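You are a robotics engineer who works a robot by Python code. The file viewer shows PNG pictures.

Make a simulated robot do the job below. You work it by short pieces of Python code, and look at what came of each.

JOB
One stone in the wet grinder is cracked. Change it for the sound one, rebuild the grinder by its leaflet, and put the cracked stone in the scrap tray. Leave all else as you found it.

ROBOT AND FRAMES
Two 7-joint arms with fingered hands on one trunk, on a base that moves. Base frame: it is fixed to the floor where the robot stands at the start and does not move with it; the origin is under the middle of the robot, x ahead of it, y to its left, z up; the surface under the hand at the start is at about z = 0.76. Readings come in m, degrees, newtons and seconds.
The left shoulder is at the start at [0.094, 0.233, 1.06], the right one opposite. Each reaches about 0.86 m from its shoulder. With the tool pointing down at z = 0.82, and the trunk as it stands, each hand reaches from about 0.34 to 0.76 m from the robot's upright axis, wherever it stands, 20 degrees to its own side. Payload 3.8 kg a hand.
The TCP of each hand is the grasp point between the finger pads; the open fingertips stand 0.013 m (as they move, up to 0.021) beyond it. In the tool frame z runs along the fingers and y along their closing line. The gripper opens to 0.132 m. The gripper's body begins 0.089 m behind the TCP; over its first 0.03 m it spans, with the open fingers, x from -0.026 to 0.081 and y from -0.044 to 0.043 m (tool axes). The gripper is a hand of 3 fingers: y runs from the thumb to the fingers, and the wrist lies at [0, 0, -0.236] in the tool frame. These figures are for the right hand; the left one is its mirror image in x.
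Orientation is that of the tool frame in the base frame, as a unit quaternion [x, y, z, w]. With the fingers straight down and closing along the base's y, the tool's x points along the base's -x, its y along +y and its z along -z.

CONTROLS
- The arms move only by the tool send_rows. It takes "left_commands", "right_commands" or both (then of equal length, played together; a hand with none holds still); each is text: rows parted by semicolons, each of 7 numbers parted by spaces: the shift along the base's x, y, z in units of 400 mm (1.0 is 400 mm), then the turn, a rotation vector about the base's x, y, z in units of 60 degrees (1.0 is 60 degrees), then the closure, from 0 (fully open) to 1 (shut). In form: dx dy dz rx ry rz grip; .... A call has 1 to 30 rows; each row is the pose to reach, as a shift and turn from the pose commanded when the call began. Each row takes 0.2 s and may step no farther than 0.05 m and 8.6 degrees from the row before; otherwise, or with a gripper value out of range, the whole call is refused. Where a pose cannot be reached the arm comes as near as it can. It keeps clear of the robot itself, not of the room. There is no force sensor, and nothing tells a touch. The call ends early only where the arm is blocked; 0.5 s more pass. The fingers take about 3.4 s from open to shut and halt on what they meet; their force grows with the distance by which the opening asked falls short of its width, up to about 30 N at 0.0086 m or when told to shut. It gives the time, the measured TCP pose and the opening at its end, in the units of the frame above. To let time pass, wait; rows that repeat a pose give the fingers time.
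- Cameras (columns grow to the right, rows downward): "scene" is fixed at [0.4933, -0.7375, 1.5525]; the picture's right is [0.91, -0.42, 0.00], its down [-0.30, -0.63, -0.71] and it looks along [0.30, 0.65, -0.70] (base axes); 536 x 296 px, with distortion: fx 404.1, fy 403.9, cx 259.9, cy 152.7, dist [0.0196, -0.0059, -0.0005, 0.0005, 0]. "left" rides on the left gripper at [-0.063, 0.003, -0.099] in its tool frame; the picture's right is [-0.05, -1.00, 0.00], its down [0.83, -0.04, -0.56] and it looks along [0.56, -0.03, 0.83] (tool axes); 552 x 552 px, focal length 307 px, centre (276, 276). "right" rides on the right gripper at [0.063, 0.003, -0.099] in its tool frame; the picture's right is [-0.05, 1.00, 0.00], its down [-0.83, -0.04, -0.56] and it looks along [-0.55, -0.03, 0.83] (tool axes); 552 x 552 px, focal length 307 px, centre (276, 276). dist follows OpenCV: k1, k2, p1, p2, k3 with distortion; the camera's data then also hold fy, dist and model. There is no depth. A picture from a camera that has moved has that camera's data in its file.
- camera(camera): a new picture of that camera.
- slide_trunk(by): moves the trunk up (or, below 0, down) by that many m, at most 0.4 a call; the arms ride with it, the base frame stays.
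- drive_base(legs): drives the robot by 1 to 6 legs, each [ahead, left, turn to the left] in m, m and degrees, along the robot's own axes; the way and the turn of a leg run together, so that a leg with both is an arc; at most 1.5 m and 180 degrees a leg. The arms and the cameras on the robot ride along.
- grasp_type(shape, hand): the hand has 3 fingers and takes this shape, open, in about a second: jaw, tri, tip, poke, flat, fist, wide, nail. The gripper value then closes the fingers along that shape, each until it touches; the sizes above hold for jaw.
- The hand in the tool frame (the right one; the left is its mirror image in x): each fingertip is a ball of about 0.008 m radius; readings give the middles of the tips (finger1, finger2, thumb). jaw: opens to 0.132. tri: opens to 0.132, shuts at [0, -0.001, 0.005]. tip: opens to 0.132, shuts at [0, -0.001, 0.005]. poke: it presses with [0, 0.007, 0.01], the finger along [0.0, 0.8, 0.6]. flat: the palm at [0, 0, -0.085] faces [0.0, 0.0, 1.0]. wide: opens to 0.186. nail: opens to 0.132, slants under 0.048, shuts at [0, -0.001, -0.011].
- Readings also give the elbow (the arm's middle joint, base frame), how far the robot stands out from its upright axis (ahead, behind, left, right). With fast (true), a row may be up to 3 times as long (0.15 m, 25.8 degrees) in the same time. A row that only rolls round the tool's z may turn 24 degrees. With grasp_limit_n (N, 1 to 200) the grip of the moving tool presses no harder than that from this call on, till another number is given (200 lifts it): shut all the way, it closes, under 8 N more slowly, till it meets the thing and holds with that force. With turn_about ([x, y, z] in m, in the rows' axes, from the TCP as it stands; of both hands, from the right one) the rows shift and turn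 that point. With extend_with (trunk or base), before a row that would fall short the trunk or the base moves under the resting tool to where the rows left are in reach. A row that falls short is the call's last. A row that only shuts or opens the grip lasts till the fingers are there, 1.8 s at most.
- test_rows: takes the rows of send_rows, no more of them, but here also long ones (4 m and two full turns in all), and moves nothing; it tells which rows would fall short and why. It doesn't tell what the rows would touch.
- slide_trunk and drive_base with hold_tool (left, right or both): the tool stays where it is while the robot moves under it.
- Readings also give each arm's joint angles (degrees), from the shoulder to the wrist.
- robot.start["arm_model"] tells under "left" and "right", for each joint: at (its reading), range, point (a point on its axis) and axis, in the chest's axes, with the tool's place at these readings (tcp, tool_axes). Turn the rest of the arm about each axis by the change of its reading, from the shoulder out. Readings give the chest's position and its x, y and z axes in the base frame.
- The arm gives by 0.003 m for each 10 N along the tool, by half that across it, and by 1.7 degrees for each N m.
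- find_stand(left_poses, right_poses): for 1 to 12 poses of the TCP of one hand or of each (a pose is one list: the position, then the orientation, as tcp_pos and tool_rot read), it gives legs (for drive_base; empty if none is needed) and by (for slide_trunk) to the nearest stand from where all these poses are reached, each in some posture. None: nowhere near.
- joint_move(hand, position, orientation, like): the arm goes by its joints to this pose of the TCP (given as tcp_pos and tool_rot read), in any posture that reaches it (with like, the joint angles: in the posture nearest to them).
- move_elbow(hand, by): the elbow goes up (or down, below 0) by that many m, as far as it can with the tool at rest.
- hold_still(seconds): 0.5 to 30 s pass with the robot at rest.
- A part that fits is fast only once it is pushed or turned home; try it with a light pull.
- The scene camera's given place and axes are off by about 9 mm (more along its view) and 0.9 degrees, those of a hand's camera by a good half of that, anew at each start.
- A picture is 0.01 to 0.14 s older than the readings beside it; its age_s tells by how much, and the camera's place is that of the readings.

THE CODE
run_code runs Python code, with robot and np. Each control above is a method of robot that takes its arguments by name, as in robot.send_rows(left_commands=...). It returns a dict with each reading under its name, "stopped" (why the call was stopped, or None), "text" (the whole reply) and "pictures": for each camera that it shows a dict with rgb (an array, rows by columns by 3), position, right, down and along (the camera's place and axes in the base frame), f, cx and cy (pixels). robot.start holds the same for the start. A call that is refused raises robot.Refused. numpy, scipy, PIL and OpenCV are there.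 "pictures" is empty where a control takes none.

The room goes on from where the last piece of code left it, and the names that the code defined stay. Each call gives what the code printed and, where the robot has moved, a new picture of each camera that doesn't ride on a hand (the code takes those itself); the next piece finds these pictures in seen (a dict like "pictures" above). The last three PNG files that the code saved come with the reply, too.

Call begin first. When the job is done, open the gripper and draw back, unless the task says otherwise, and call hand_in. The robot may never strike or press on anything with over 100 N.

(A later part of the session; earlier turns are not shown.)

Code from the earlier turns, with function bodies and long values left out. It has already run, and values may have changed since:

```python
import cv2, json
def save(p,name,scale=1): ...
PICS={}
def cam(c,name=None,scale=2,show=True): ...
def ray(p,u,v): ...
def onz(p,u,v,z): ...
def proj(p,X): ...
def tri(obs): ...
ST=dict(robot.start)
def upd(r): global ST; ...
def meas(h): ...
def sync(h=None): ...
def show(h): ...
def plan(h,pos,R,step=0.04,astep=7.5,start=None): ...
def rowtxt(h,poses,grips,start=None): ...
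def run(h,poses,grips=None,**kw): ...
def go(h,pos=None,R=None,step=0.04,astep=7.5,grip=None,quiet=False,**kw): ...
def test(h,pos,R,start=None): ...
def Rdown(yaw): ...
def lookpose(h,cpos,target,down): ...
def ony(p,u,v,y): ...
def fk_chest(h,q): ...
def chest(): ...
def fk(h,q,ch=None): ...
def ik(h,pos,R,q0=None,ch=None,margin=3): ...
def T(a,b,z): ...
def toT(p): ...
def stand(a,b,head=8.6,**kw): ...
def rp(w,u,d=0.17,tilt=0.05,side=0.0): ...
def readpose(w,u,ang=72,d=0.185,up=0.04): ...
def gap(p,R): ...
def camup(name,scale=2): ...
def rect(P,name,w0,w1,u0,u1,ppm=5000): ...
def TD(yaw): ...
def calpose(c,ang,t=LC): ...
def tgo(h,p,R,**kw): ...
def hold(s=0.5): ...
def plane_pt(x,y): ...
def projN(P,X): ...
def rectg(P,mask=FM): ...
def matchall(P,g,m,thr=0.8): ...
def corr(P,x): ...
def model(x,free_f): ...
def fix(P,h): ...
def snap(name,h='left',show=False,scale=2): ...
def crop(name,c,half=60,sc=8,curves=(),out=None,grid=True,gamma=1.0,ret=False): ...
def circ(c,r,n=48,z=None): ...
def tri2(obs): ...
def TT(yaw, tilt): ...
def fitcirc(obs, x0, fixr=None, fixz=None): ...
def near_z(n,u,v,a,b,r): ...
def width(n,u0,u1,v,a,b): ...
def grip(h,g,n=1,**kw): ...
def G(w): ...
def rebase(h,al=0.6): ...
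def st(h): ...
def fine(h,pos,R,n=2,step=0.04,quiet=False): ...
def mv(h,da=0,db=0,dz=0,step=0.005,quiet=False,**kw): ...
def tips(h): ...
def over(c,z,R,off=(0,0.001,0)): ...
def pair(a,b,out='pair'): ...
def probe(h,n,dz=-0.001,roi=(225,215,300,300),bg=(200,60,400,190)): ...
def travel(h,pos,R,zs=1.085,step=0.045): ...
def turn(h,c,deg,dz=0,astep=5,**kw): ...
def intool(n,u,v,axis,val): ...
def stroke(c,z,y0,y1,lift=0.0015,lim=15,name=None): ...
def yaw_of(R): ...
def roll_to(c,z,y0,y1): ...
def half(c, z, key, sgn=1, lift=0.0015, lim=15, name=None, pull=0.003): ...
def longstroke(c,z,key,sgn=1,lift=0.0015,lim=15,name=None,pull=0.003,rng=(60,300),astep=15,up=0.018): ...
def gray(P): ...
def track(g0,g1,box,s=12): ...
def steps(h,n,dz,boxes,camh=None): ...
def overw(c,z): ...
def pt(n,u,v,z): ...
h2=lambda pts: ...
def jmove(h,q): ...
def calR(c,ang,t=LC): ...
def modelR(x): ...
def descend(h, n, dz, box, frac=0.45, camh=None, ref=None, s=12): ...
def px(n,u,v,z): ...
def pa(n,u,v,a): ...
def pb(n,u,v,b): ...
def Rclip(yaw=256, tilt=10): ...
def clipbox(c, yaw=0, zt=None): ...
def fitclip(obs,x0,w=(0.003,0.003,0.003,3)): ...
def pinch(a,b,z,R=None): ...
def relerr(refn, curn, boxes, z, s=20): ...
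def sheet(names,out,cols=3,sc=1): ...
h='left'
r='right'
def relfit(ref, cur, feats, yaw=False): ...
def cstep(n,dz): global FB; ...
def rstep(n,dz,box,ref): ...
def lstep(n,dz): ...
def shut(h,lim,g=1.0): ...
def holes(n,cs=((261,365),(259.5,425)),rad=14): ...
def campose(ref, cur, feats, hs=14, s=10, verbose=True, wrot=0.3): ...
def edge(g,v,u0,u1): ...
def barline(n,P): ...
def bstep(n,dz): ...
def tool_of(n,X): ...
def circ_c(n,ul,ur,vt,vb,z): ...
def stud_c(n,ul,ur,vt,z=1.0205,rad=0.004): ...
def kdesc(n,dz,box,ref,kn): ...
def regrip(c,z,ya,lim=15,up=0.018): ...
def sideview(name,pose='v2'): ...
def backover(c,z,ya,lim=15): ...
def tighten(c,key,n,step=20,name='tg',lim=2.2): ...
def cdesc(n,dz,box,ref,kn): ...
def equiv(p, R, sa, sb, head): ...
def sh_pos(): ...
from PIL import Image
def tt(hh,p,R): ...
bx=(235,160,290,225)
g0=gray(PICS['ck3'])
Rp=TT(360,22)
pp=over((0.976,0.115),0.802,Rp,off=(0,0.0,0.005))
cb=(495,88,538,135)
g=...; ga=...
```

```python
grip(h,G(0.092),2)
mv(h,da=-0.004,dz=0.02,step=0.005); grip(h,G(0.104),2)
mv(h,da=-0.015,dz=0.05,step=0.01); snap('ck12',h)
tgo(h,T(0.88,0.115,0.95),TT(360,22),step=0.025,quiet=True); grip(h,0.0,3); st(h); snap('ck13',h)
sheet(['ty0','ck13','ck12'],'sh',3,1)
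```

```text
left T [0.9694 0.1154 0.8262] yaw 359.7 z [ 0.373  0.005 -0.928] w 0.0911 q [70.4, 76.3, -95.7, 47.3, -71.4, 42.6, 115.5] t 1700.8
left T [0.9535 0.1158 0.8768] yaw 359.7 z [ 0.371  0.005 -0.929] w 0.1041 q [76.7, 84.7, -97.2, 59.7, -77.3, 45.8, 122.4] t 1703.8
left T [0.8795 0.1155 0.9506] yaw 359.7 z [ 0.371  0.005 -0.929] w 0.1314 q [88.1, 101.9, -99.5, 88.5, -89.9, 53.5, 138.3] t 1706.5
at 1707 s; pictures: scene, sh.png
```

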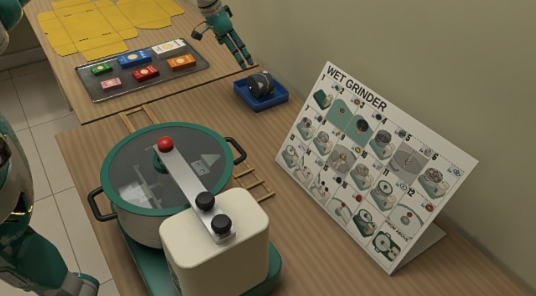

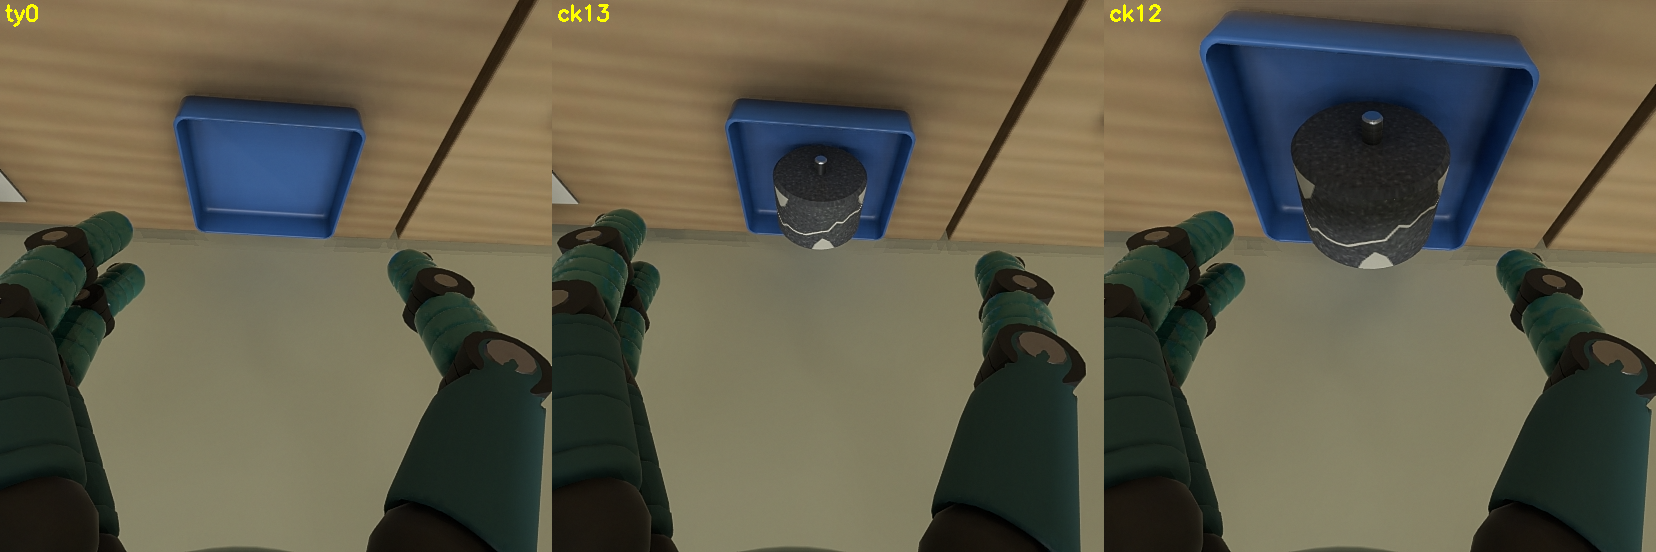

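```python
tgo(h,T(0.78,0.10,1.04),TT(330,20),quiet=True)
tgo(h,T(0.694,0.032,1.12),TT(275,10),quiet=True); st(h); snap('fin0',h,show=True)
grip(r,0.0,3); st(r)
c=robot.camera(camera='scene')['pictures']['scene']['rgb']; s0=robot.start['pictures']['scene']['rgb']
Image.fromarray(np.vstack([cv2.resize(np.ascontiguousarray(a),None,fx=2.5,fy=2.5,interpolation=cv2.INTER_CUBIC) for a in (s0,c)])).save('cmp.png')
print([k for k in PICS if k.startswith('l')][:60])
```

```text
left T [0.693  0.0319 1.1207] yaw 275.1 z [ 0.021 -0.174 -0.984] w 0.1314 q [100.5, 112.2, -77.1, 107.6, -64.9, 89.9, 64.3] t 1710.5
right T [ 0.1015 -0.579   1.1366] yaw 250.1 z [-0.001  0.002 -1.   ] w 0.1319 q [110.0, 112.5, -77.5, 120.3, -63.2, 102.2, 14.2] t 1711.9
['left', 'l1', 'l2', 'l3', 'lf1', 'lf2', 'lf3', 'lf4', 'lid0', 'ld0', 'ld1', 'ld2', 'ld2l', 'ld3', 'ld4', 'ld5', 'ld6', 'ld7l', 'lp0', 'lp1', 'lq0', 'lq1', 'lq2', 'lq3', 'lq4', 'lq5', 'lq6', 'lq6l', 'lq7', 'lq8', 'lq9', 'lq10', 'lq10l', 'lq11', 'lq11l', 'lq12', 'lq13l']
at 1712 s; pictures: scene, fin0.png, cmp.png
```

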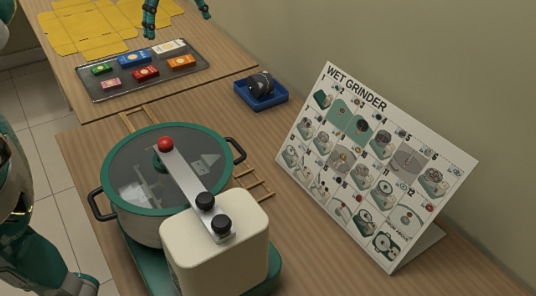

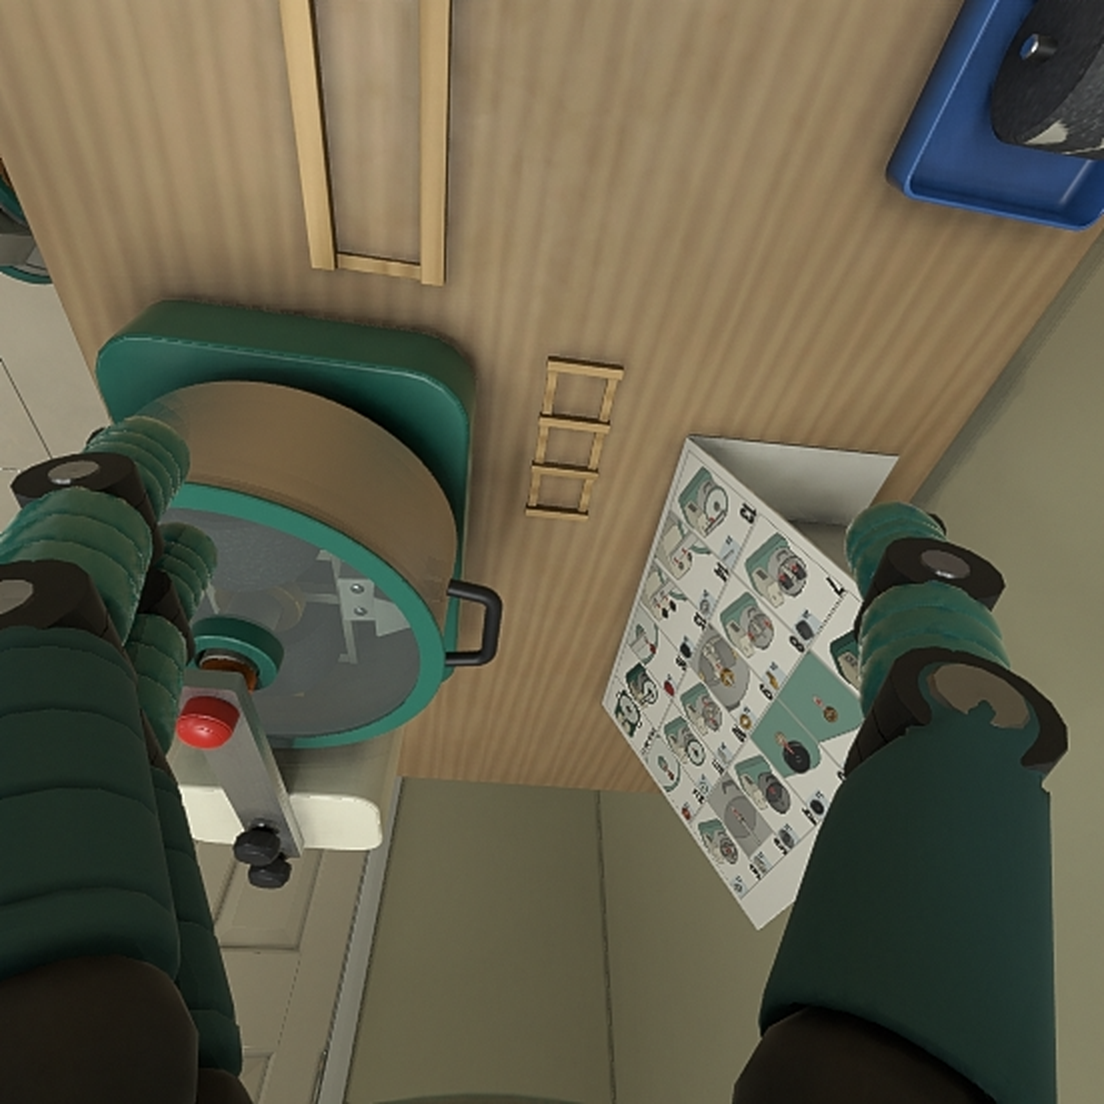

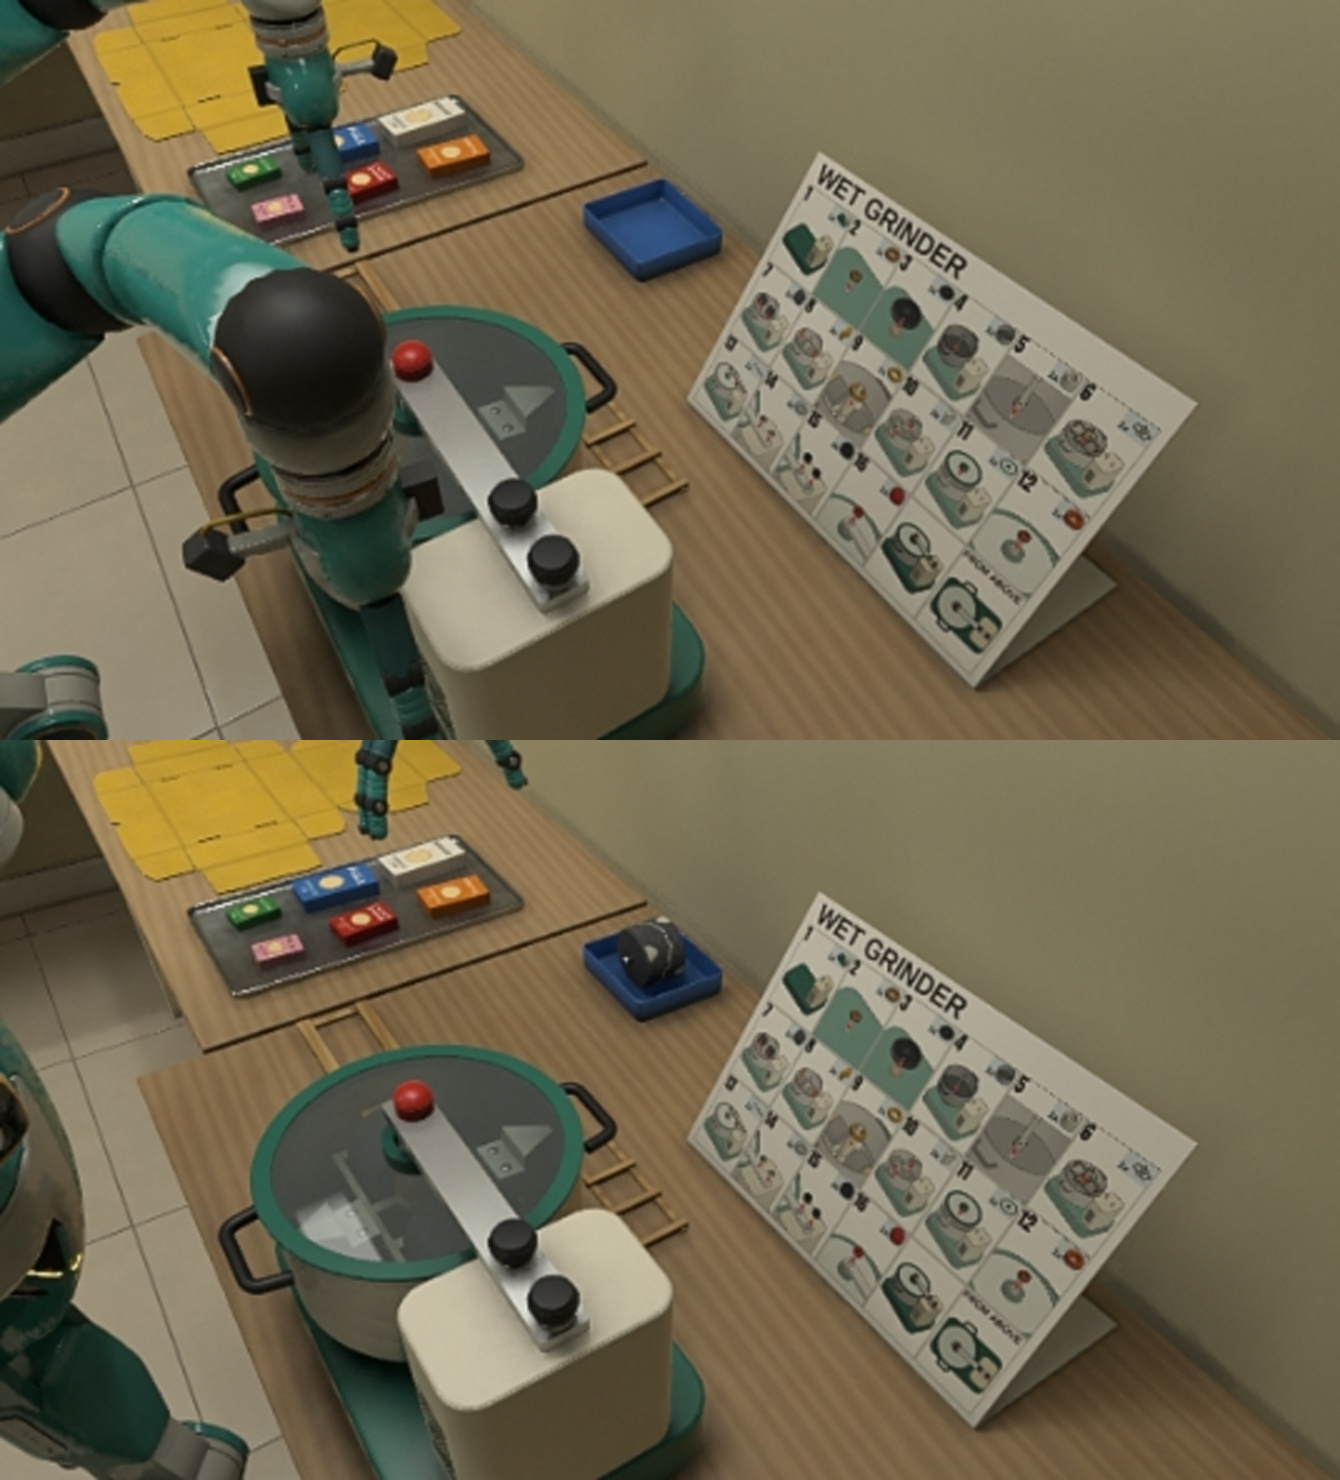

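```python
ims=[]
for n in ['lf1','lf2','lf3','lf4']:
    a=np.ascontiguousarray(np.array(PICS[n]['rgb'])); a=cv2.resize(a,None,fx=1.7,fy=1.7,interpolation=cv2.INTER_CUBIC); ims.append(np.rot90(a,2))
Image.fromarray(np.vstack([np.hstack(ims[:2]),np.hstack(ims[2:])])).save('lf.png')
```

```text
at 1712 s; pictures: lf.png
```

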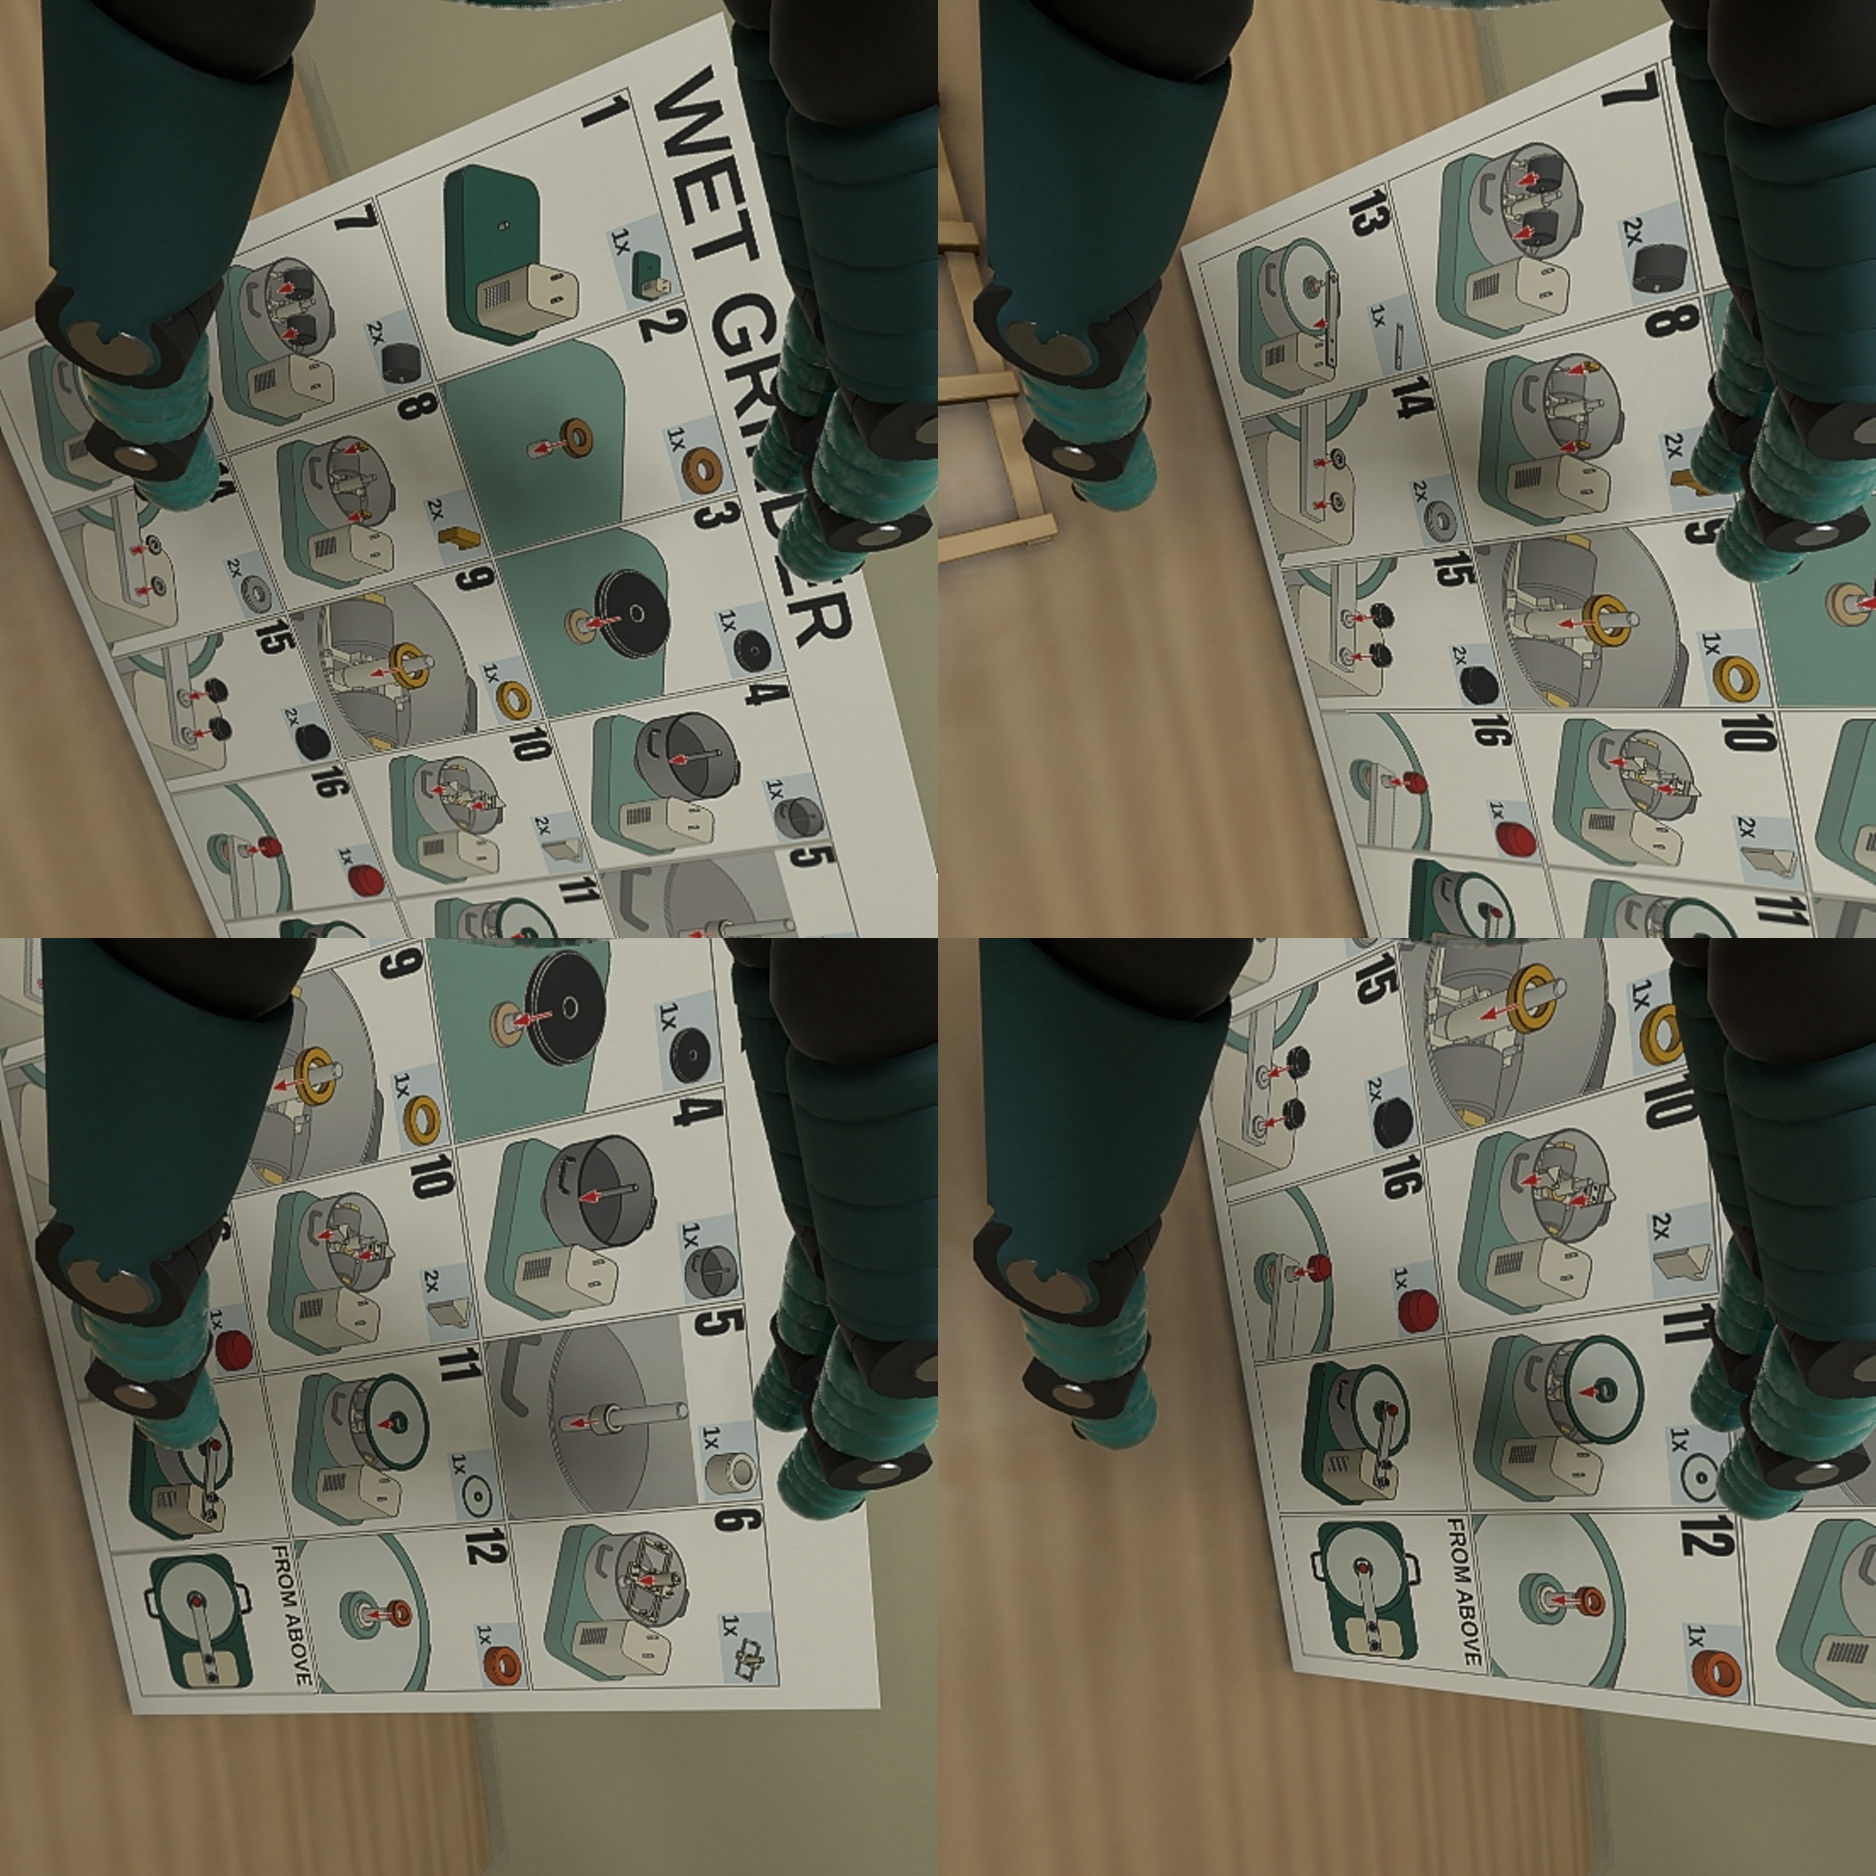

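```python
a=robot.camera(camera='scene')['pictures']['scene']['rgb']
tgo(h,T(0.56,0.17,1.15),TT(290,10),quiet=True); st(h); st(r)
upd(robot.hold_still(seconds=3))
b=robot.camera(camera='scene')['pictures']['scene']['rgb']
ga,gb=[cv2.cvtColor(np.ascontiguousarray(x),cv2.COLOR_RGB2GRAY).astype(np.float32) for x in (a,b)]
g0_=cv2.cvtColor(np.ascontiguousarray(s0),cv2.COLOR_RGB2GRAY).astype(np.float32)
print('stone',track(ga,gb,(244,68,278,100),6))
for nm,bb in {'cap':(155,134,176,154),'knobs':(192,188,234,238),'handle':(225,134,248,166),'leaflet':(330,80,420,180),'tray':(236,98,286,114),'steel':(160,36,212,72)}.items(): print(nm,track(g0_,gb,bb,6))
snap('fin1',h,show=True)
```

```text
left T [0.5585 0.1709 1.1493] yaw 290.0 z [ 0.069 -0.164 -0.984] w 0.1314 q [110.8, 146.0, -73.5, 127.7, -57.9, 103.6, 71.2] t 1713.4
right T [ 0.1012 -0.5788  1.1366] yaw 250.1 z [-0.001  0.002 -1.   ] w 0.1319 q [110.0, 112.5, -77.6, 120.3, -63.2, 102.1, 14.2] t 1713.4
stone [0.01 0.01 1.  ]
cap [0.39 0.12 0.92]
knobs [0.03 0.02 0.99]
handle [-0.03 -0.02  0.99]
leaflet [-0.  0.  1.]
tray [-0.    0.32  0.85]
steel [0.   0.01 1.  ]
at 1716 s; pictures: scene, fin1.png
```

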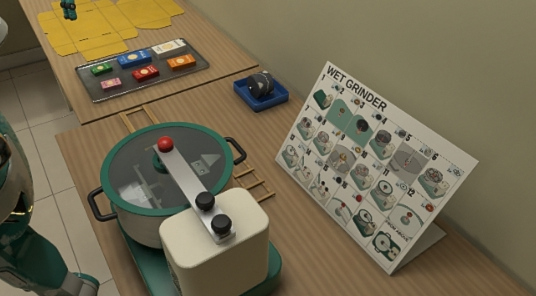

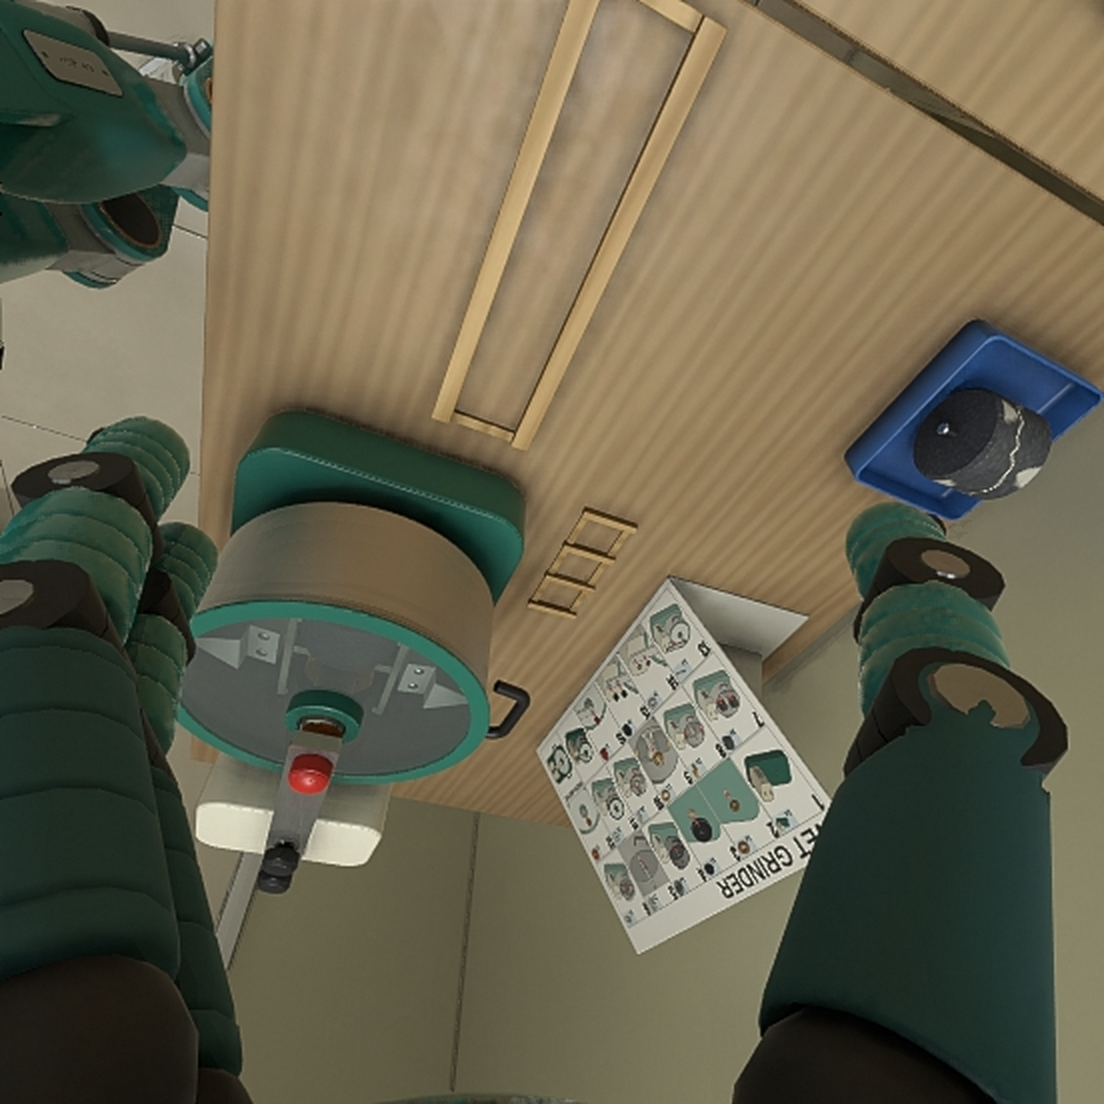

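Request:
hand_in()

```text
Handed in.
```

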